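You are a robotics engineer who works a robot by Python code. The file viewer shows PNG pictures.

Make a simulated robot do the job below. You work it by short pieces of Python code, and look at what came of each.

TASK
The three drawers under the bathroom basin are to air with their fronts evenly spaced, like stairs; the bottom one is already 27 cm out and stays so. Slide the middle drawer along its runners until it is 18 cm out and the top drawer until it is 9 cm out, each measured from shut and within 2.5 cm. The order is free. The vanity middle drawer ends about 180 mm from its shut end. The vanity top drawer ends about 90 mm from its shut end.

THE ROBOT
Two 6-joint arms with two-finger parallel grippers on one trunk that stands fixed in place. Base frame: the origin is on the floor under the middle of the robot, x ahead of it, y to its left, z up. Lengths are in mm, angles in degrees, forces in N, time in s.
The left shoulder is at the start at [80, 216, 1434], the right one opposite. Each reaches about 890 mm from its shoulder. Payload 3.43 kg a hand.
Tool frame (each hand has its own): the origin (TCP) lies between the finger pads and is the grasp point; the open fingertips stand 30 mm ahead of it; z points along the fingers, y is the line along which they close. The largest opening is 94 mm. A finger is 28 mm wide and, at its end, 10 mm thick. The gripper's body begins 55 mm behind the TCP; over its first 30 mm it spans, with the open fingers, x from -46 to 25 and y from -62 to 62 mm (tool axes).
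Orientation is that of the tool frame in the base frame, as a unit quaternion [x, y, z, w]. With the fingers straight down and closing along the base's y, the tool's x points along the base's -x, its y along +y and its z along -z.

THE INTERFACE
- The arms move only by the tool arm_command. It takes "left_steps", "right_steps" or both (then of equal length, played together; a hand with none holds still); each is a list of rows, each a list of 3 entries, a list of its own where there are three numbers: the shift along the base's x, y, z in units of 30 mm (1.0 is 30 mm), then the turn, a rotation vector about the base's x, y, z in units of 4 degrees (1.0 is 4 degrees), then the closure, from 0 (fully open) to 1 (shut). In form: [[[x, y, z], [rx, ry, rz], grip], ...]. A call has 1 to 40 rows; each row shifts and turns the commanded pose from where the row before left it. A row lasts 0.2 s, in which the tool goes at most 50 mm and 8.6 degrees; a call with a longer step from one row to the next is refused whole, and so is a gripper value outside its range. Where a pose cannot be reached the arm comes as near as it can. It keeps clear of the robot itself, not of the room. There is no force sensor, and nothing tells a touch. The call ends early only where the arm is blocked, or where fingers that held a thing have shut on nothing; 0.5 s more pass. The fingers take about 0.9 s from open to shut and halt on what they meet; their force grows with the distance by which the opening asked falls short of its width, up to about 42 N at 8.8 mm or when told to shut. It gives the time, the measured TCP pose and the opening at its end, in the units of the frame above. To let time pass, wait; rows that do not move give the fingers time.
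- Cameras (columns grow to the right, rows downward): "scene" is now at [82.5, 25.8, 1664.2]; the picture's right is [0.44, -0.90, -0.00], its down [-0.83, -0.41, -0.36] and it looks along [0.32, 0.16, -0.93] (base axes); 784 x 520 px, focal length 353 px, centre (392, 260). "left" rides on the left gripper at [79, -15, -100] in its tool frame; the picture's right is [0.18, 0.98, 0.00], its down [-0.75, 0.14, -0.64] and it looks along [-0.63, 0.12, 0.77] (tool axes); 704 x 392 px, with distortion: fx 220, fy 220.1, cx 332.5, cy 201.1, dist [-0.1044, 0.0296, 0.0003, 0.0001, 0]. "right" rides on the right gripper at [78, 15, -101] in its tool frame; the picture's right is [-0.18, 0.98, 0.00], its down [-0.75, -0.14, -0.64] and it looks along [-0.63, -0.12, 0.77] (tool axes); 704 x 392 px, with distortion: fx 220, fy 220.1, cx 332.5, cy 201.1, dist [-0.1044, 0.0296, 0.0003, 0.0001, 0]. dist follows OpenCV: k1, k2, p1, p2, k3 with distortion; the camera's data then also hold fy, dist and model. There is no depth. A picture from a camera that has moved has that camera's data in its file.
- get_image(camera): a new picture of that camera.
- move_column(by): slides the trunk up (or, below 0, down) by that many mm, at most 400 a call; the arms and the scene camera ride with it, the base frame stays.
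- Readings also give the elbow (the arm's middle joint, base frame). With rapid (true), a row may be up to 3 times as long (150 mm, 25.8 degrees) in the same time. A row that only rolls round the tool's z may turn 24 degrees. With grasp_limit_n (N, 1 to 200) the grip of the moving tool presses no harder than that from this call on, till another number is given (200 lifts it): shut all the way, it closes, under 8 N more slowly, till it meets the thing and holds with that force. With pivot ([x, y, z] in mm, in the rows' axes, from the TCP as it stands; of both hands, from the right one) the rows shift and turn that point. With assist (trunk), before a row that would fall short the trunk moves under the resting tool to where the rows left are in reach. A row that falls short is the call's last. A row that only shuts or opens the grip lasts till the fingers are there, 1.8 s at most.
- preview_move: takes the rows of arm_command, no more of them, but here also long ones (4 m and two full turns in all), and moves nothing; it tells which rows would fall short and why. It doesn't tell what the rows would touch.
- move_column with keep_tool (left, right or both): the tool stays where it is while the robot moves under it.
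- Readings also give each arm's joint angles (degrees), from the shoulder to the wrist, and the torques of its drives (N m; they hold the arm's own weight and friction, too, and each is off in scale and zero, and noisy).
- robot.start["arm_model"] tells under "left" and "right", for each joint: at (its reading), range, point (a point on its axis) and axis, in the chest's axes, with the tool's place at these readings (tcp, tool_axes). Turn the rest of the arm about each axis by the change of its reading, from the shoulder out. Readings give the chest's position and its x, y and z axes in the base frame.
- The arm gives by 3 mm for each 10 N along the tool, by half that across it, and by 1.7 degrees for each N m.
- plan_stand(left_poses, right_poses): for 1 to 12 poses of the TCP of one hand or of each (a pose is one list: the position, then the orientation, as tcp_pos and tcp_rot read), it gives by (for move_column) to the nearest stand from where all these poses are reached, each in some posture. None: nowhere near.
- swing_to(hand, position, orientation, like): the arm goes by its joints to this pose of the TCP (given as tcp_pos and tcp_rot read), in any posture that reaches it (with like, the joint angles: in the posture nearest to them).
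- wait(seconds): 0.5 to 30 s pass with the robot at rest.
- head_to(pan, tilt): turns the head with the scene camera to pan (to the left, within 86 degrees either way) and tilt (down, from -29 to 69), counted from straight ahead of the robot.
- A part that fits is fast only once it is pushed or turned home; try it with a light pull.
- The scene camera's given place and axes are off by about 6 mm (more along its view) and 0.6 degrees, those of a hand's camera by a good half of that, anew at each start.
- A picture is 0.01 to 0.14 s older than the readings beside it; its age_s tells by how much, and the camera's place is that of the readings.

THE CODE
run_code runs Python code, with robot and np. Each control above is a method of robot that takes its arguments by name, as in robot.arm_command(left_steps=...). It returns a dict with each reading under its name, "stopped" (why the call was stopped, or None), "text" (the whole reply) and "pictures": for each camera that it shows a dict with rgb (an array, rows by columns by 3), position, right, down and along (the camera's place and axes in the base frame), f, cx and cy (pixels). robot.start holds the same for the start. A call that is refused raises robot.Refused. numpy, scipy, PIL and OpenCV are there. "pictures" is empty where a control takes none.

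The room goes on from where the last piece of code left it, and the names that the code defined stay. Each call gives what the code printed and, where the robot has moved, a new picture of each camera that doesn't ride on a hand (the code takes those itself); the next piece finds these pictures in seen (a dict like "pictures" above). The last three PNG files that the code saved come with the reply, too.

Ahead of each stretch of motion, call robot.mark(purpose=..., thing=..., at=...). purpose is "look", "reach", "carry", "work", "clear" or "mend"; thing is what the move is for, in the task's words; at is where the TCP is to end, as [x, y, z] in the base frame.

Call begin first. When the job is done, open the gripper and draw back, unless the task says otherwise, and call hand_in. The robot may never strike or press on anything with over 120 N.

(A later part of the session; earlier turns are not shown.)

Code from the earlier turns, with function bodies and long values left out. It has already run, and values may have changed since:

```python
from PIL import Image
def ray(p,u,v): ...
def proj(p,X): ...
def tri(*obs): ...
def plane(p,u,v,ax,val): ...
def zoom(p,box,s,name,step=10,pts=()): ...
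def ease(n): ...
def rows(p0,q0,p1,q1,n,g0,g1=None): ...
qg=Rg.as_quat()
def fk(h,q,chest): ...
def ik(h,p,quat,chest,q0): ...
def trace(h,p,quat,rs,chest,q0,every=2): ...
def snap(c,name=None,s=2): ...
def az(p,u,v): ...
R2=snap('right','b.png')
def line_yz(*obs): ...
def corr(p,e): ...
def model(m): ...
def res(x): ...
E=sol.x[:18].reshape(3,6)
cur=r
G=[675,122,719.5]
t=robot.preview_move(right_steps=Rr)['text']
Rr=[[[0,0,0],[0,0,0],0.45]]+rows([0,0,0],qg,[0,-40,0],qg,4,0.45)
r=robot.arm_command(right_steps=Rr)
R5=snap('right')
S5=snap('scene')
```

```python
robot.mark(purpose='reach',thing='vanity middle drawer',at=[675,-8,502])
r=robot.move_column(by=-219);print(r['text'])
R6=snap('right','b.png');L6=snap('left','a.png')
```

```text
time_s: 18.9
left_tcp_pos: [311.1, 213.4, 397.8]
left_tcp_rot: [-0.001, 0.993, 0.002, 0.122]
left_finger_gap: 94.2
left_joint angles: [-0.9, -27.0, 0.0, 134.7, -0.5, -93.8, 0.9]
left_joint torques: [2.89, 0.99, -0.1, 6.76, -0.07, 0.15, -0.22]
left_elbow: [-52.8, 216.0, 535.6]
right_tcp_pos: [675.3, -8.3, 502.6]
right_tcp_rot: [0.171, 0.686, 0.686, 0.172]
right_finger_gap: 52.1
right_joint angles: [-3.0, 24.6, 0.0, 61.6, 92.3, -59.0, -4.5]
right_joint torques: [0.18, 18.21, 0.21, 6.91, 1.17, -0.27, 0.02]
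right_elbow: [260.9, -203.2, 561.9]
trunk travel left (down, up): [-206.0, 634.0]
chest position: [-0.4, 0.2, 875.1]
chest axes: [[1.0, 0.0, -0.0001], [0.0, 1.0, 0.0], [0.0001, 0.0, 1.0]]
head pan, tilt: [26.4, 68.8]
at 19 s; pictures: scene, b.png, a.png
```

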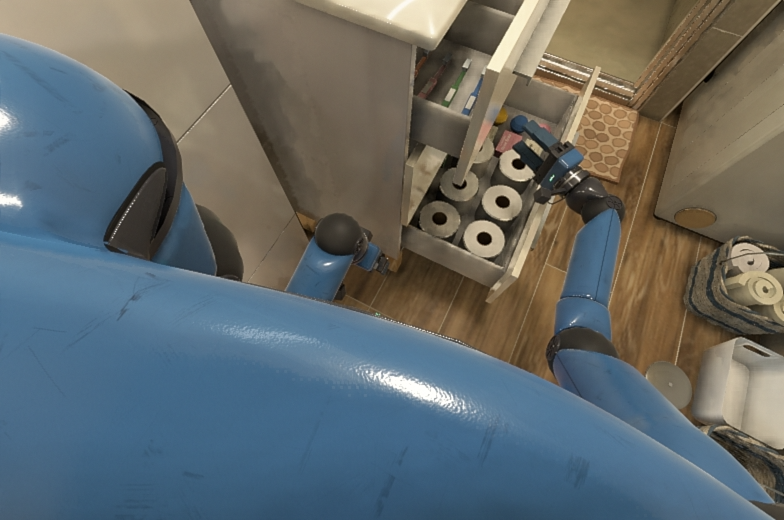

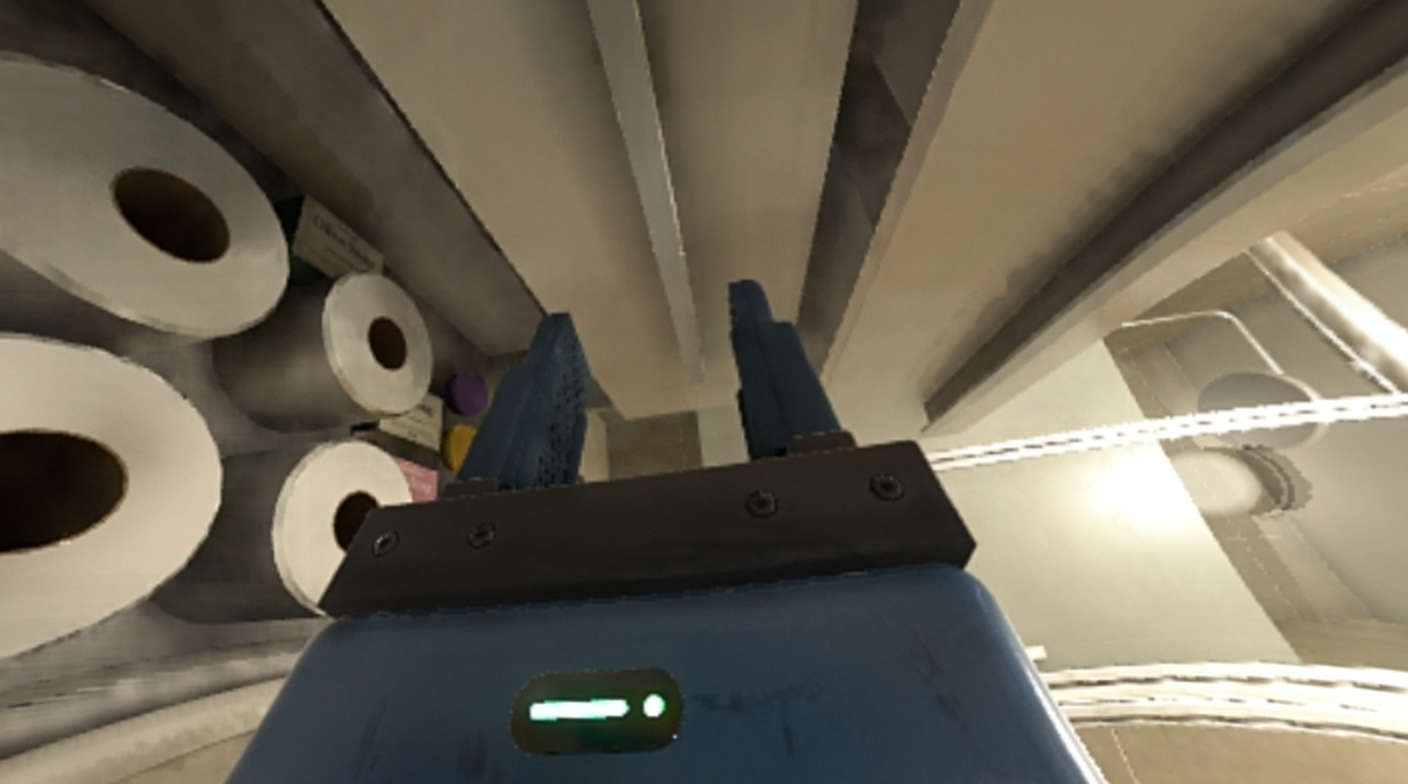

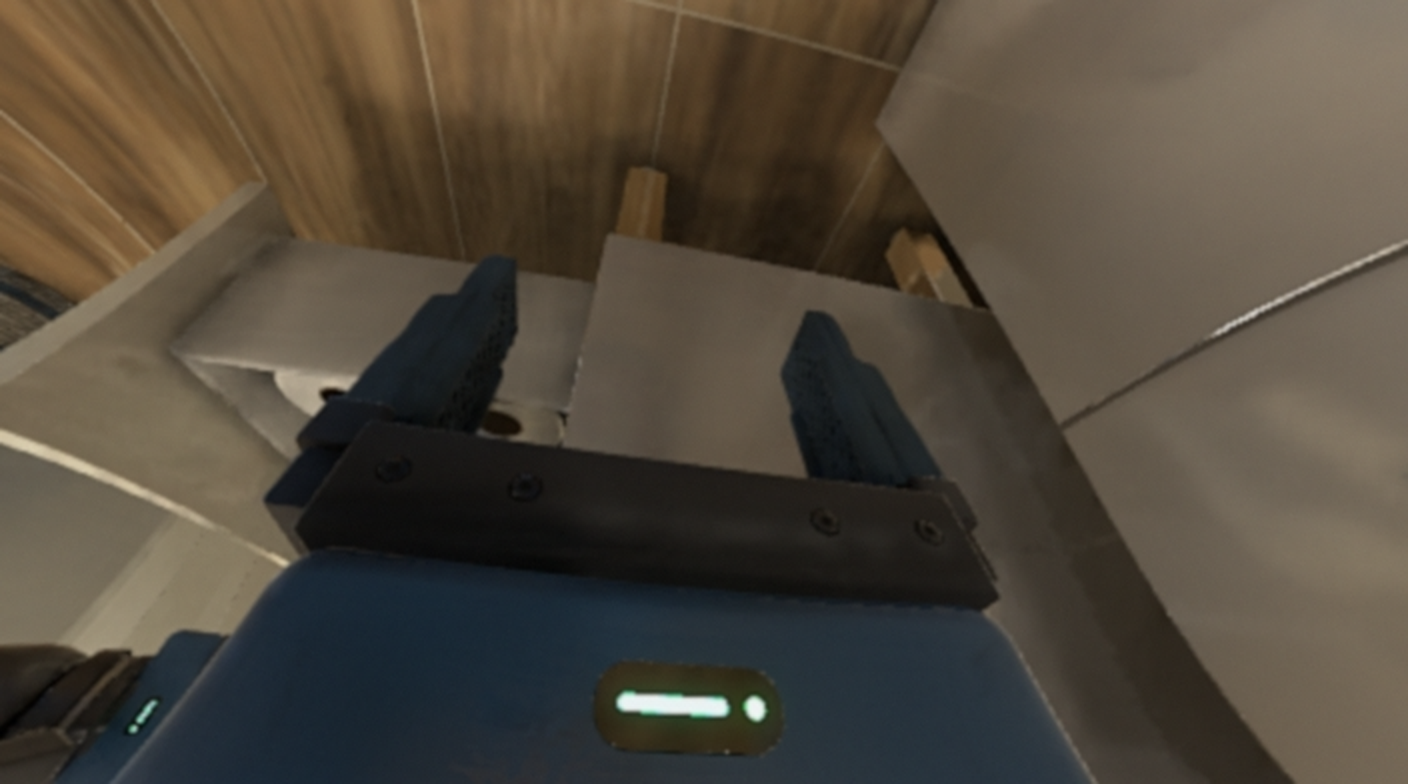

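```python
C=corr(R6,E[1]);C2=corr(R2,E[1]);S6=seen['scene']
print('mid top edge',[plane(C,*q,1,132) for q in [(318,0),(340.5,125),(351,191)]])
print('mid lip',[plane(C,*q,1,132) for q in [(292.5,0),(326.5,125),(345,191)]])
print('ref top',plane(C2,349,110,1,132),plane(C2,328.5,110,1,132))
print('mid front top/bottom',plane(C,428,0,1,162),plane(C,160,0,1,162),'top front bottom',plane(C,497,0,1,74))
Rr=rows(r['right_tcp_pos'],qg,[675,122,502],qg,8,0.45,0.5)+[[[0,0,0],[0,0,0],1.0]]
print(robot.preview_move(right_steps=Rr+rows([0,0,0],qg,[0,-260,0],qg,10,1.0))['text'])
```

```text
mid top edge [array([640.8, 132. , 511.8]), array([780.8, 132. , 510.8]), array([988.4, 132. , 507.4])]
mid lip [array([636.9, 132. , 493.4]), array([776.1, 132. , 493.3]), array([983.8, 132. , 494.9])]
ref top [691.2 132.  727.1] [687.2 132.  711.2]
mid front top/bottom [671.3 162.  607.5] [625.5 162.  384.9] top front bottom [634.4  74.  612.2]
every row is in reach
at 19 s; pictures: scene
```

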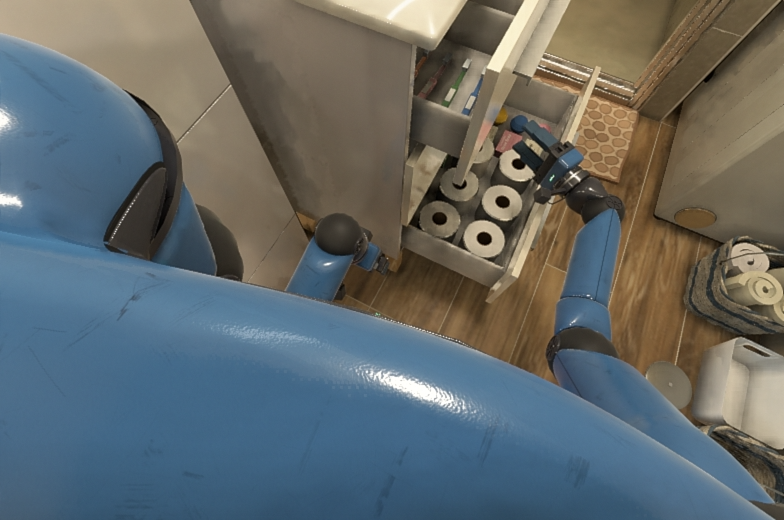

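```python
G=[675,121.5,503]
Rr=rows(r['right_tcp_pos'],qg,G,qg,8,0.45,0.5)+[[[0,0,0],[0,0,0],1.0]]
robot.mark(purpose='reach',thing='vanity middle drawer',at=G)
r=robot.arm_command(right_steps=Rr);print(r['text']);g_mid=r
R7=snap('right','b.png')
```

```text
time_s: 21.8
left_tcp_pos: [310.9, 213.3, 397.4]
left_tcp_rot: [-0.001, 0.993, 0.002, 0.121]
left_finger_gap: 94.2
left_joint angles: [-0.9, -27.0, 0.0, 134.6, -0.5, -93.7, 0.9]
left_joint torques: [3.58, 0.71, 0.28, 6.78, 0.02, 0.3, -0.25]
left_elbow: [-52.8, 216.0, 535.6]
right_tcp_pos: [674.5, 120.6, 504.2]
right_tcp_rot: [0.172, 0.685, 0.687, 0.17]
right_finger_gap: 16.9
right_joint angles: [-17.3, 29.7, 0.0, 53.4, 97.0, -45.2, -9.7]
right_joint torques: [-0.14, 16.69, 0.32, 4.77, 0.44, -0.07, -0.15]
right_elbow: [282.8, -151.6, 576.5]
right joints allow a turn about the tool's z of: [180.0, -160.0]
trunk travel left (down, up): [-206.0, 634.0]
chest position: [-0.9, 0.1, 875.1]
chest axes: [[1.0, -0.0001, 0.0005], [0.0001, 1.0, 0.0001], [-0.0005, -0.0001, 1.0]]
head pan, tilt: [26.4, 68.8]
at 22 s; pictures: scene, b.png
```

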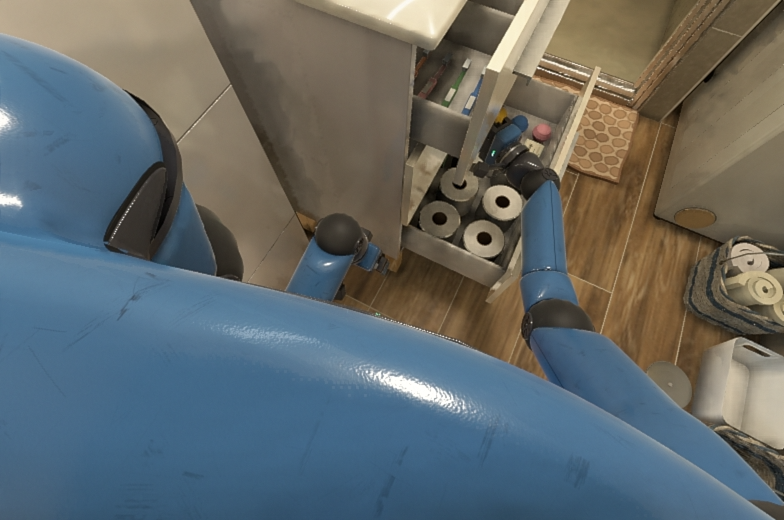

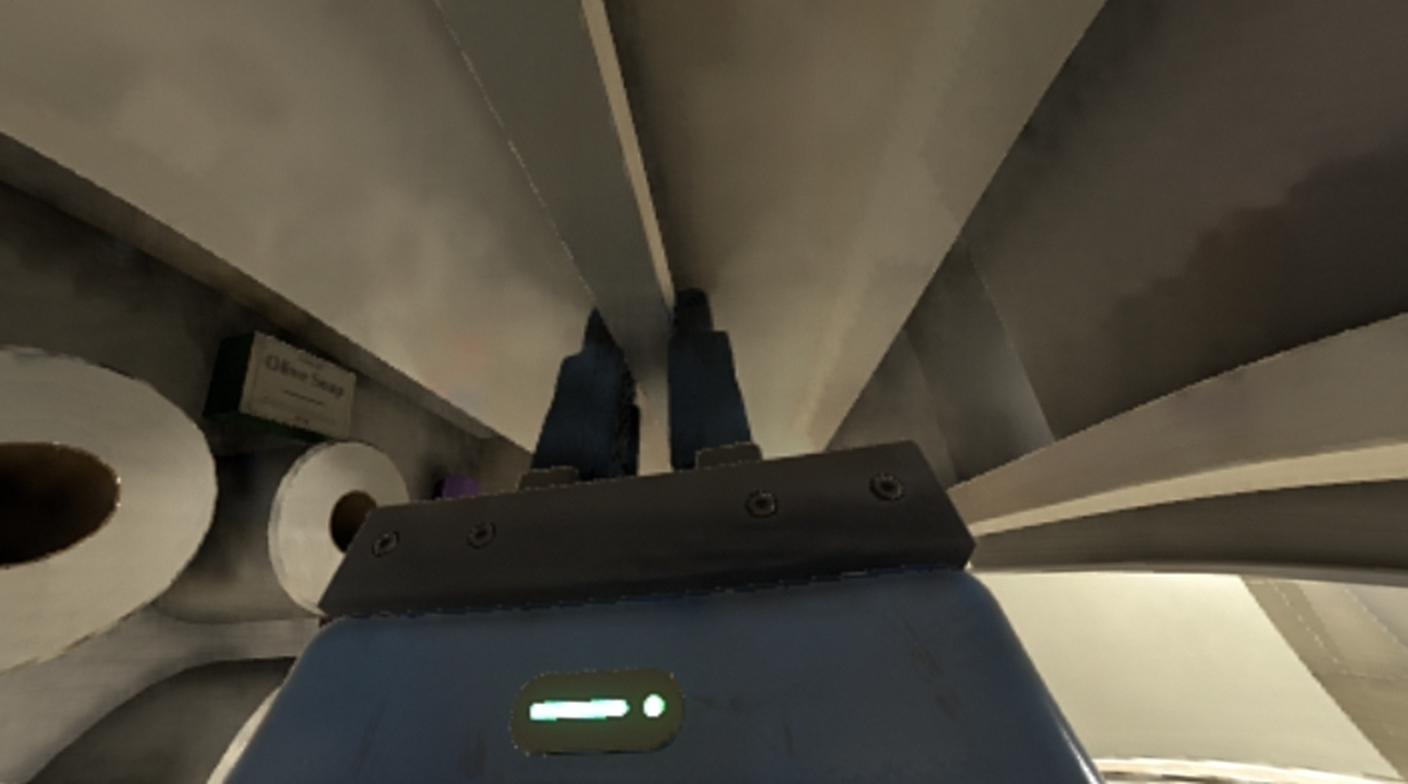

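```python
Rr=rows([0,0,0],qg,[0,-182,0],qg,16,1.0)
Rr[0][0][2]+=1/30
robot.mark(purpose='work',thing='vanity middle drawer',at=[675,-60,504])
r=robot.arm_command(right_steps=Rr);print(r['text'])
print('travel',g_mid['right_tcp_pos'][1]-r['right_tcp_pos'][1])
R8=snap('right','b.png')
```

```text
time_s: 25.3
left_tcp_pos: [313.0, 214.8, 397.1]
left_tcp_rot: [-0.001, 0.993, 0.002, 0.121]
left_finger_gap: 94.2
left_joint angles: [-0.9, -27.0, 0.0, 134.6, -0.5, -93.7, 0.9]
left_joint torques: [3.52, 0.6, 0.48, 6.62, -0.06, 0.26, -0.27]
left_elbow: [-50.6, 216.7, 534.2]
right_tcp_pos: [673.7, -59.6, 504.5]
right_tcp_rot: [0.171, 0.685, 0.687, 0.17]
right_finger_gap: 16.9
right_joint angles: [2.9, 24.6, 0.0, 61.9, 91.7, -65.0, -3.8]
right_joint torques: [1.81, 14.84, 0.27, 6.06, 0.65, -0.17, 0.04]
right_elbow: [265.2, -224.4, 562.4]
right joints allow a turn about the tool's z of: [170.0, -160.0]
trunk travel left (down, up): [-206.0, 634.0]
chest position: [-0.4, 0.4, 875.1]
chest axes: [[1.0, 0.0, -0.0001], [0.0, 1.0, -0.0003], [0.0001, 0.0003, 1.0]]
head pan, tilt: [26.4, 68.8]
travel 180.2
at 25 s; pictures: scene, b.png
```

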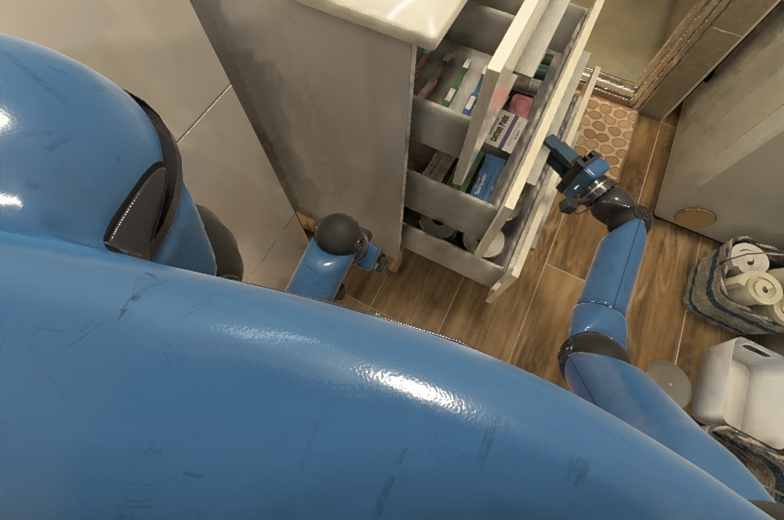

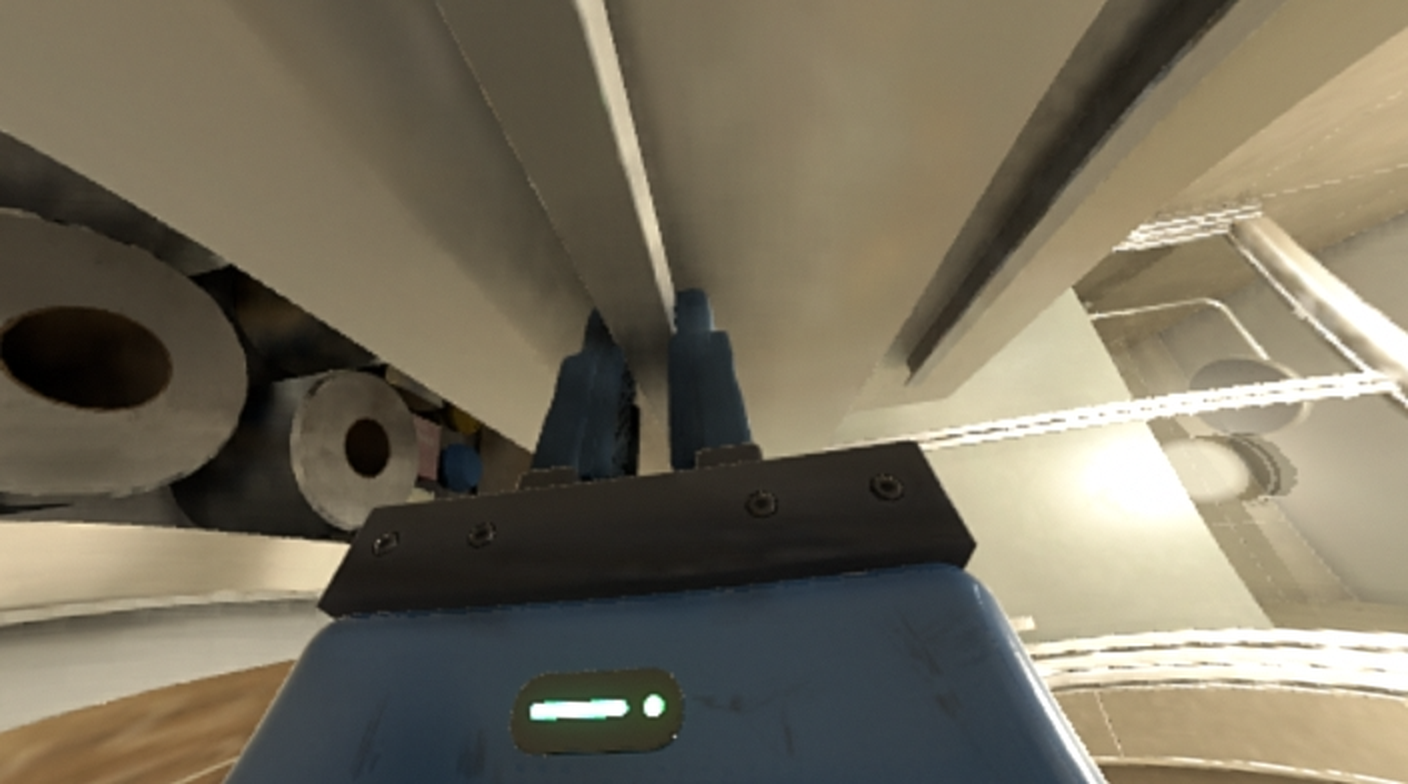

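```python
robot.mark(purpose='clear',thing='vanity middle drawer',at=[640,-175,504])
Rr=[[[0,0,0],[0,0,0],0.45]]+rows([0,0,0],qg,[-35,-115,0],qg,7,0.45,0.0)
r=robot.arm_command(right_steps=Rr);print(r['stopped'],r['right_tcp_pos'],r['right_finger_gap'])
S9=snap('scene');R9=snap('right','b.png')
Cs=corr(S9,E[0])
pts=[[x,162-o,z] for x in (421,1137) for o,zs in [(90,(611,830)),(180,(388,607)),(270,(165,384))] for z in zs]
zoom(Cs,(390,0,630,320),4,'a.png',20,pts)
print('top',plane(Cs,461,186.5,2,611),'mid',plane(Cs,515,210,2,607),'bottom',plane(Cs,519,277.5,2,384))
```

```text
None [639.8, -174.6, 503.9] 92.0
top [425.8  72.2 611. ] mid [427.9 -23.6 607. ] bottom [ 427.6 -112.7  384. ]
at 28 s; pictures: scene, b.png, a.png
```

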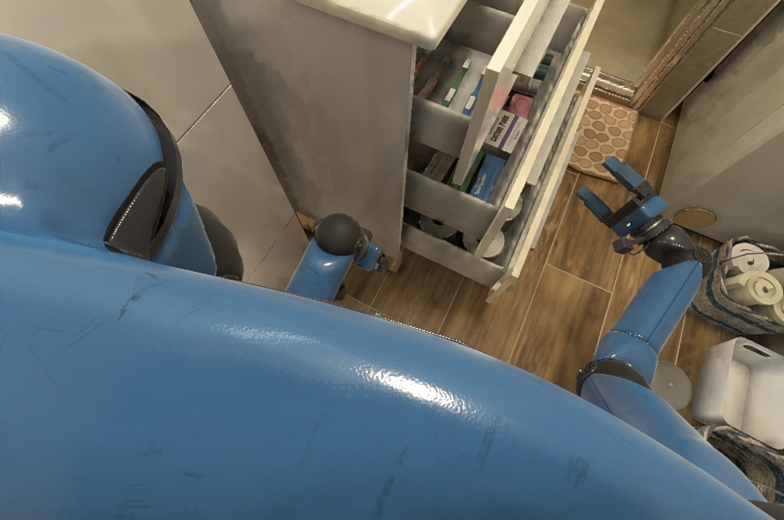

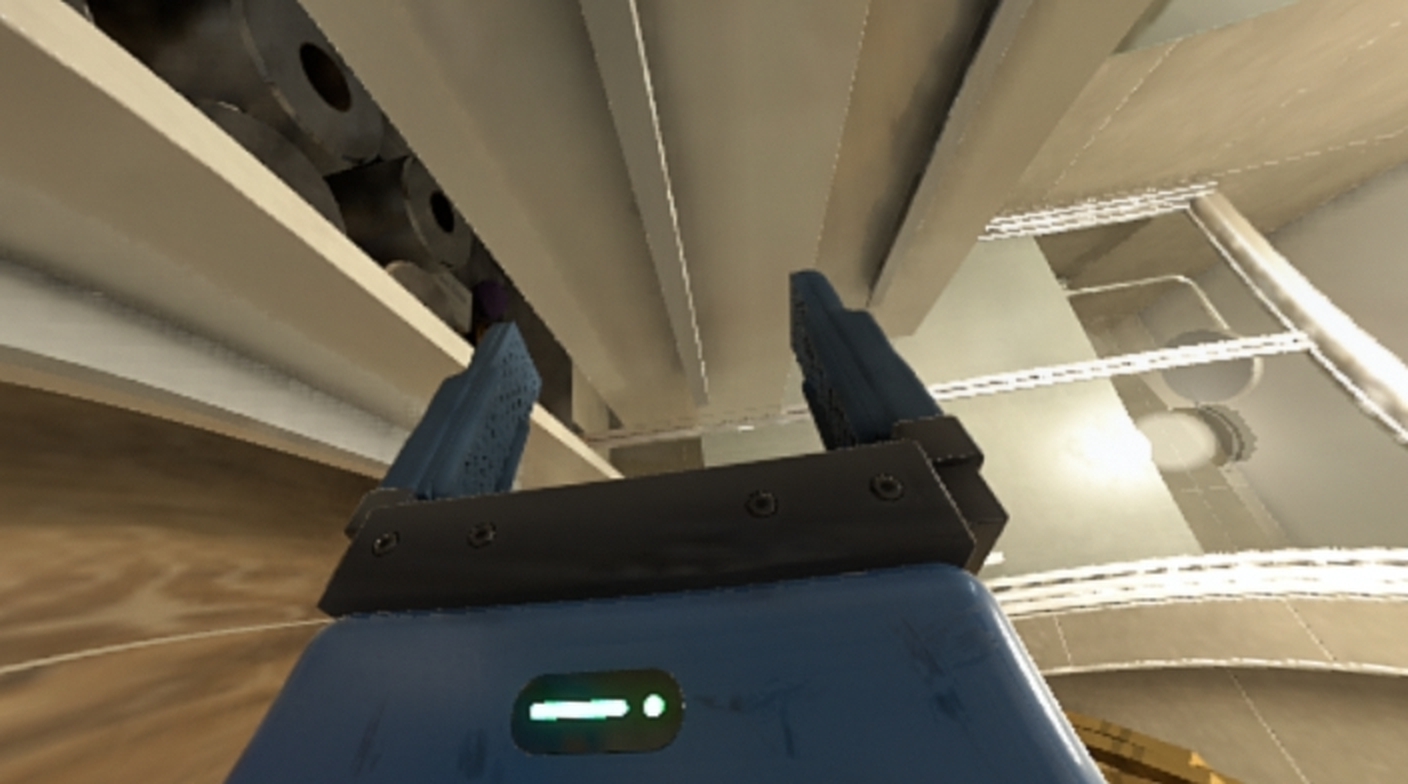

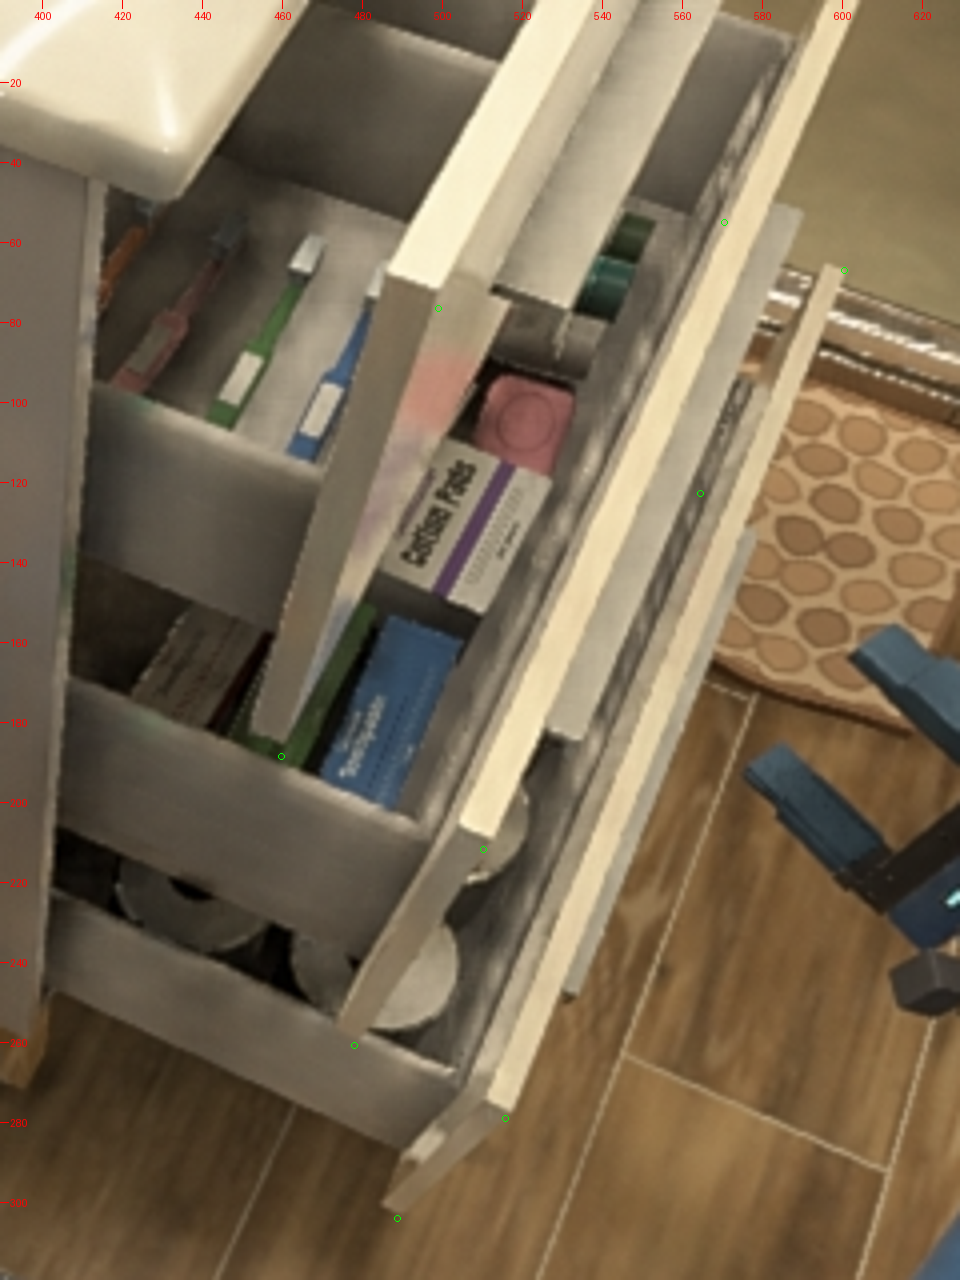

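Request:
hand_in()

```text
Handed in.
```

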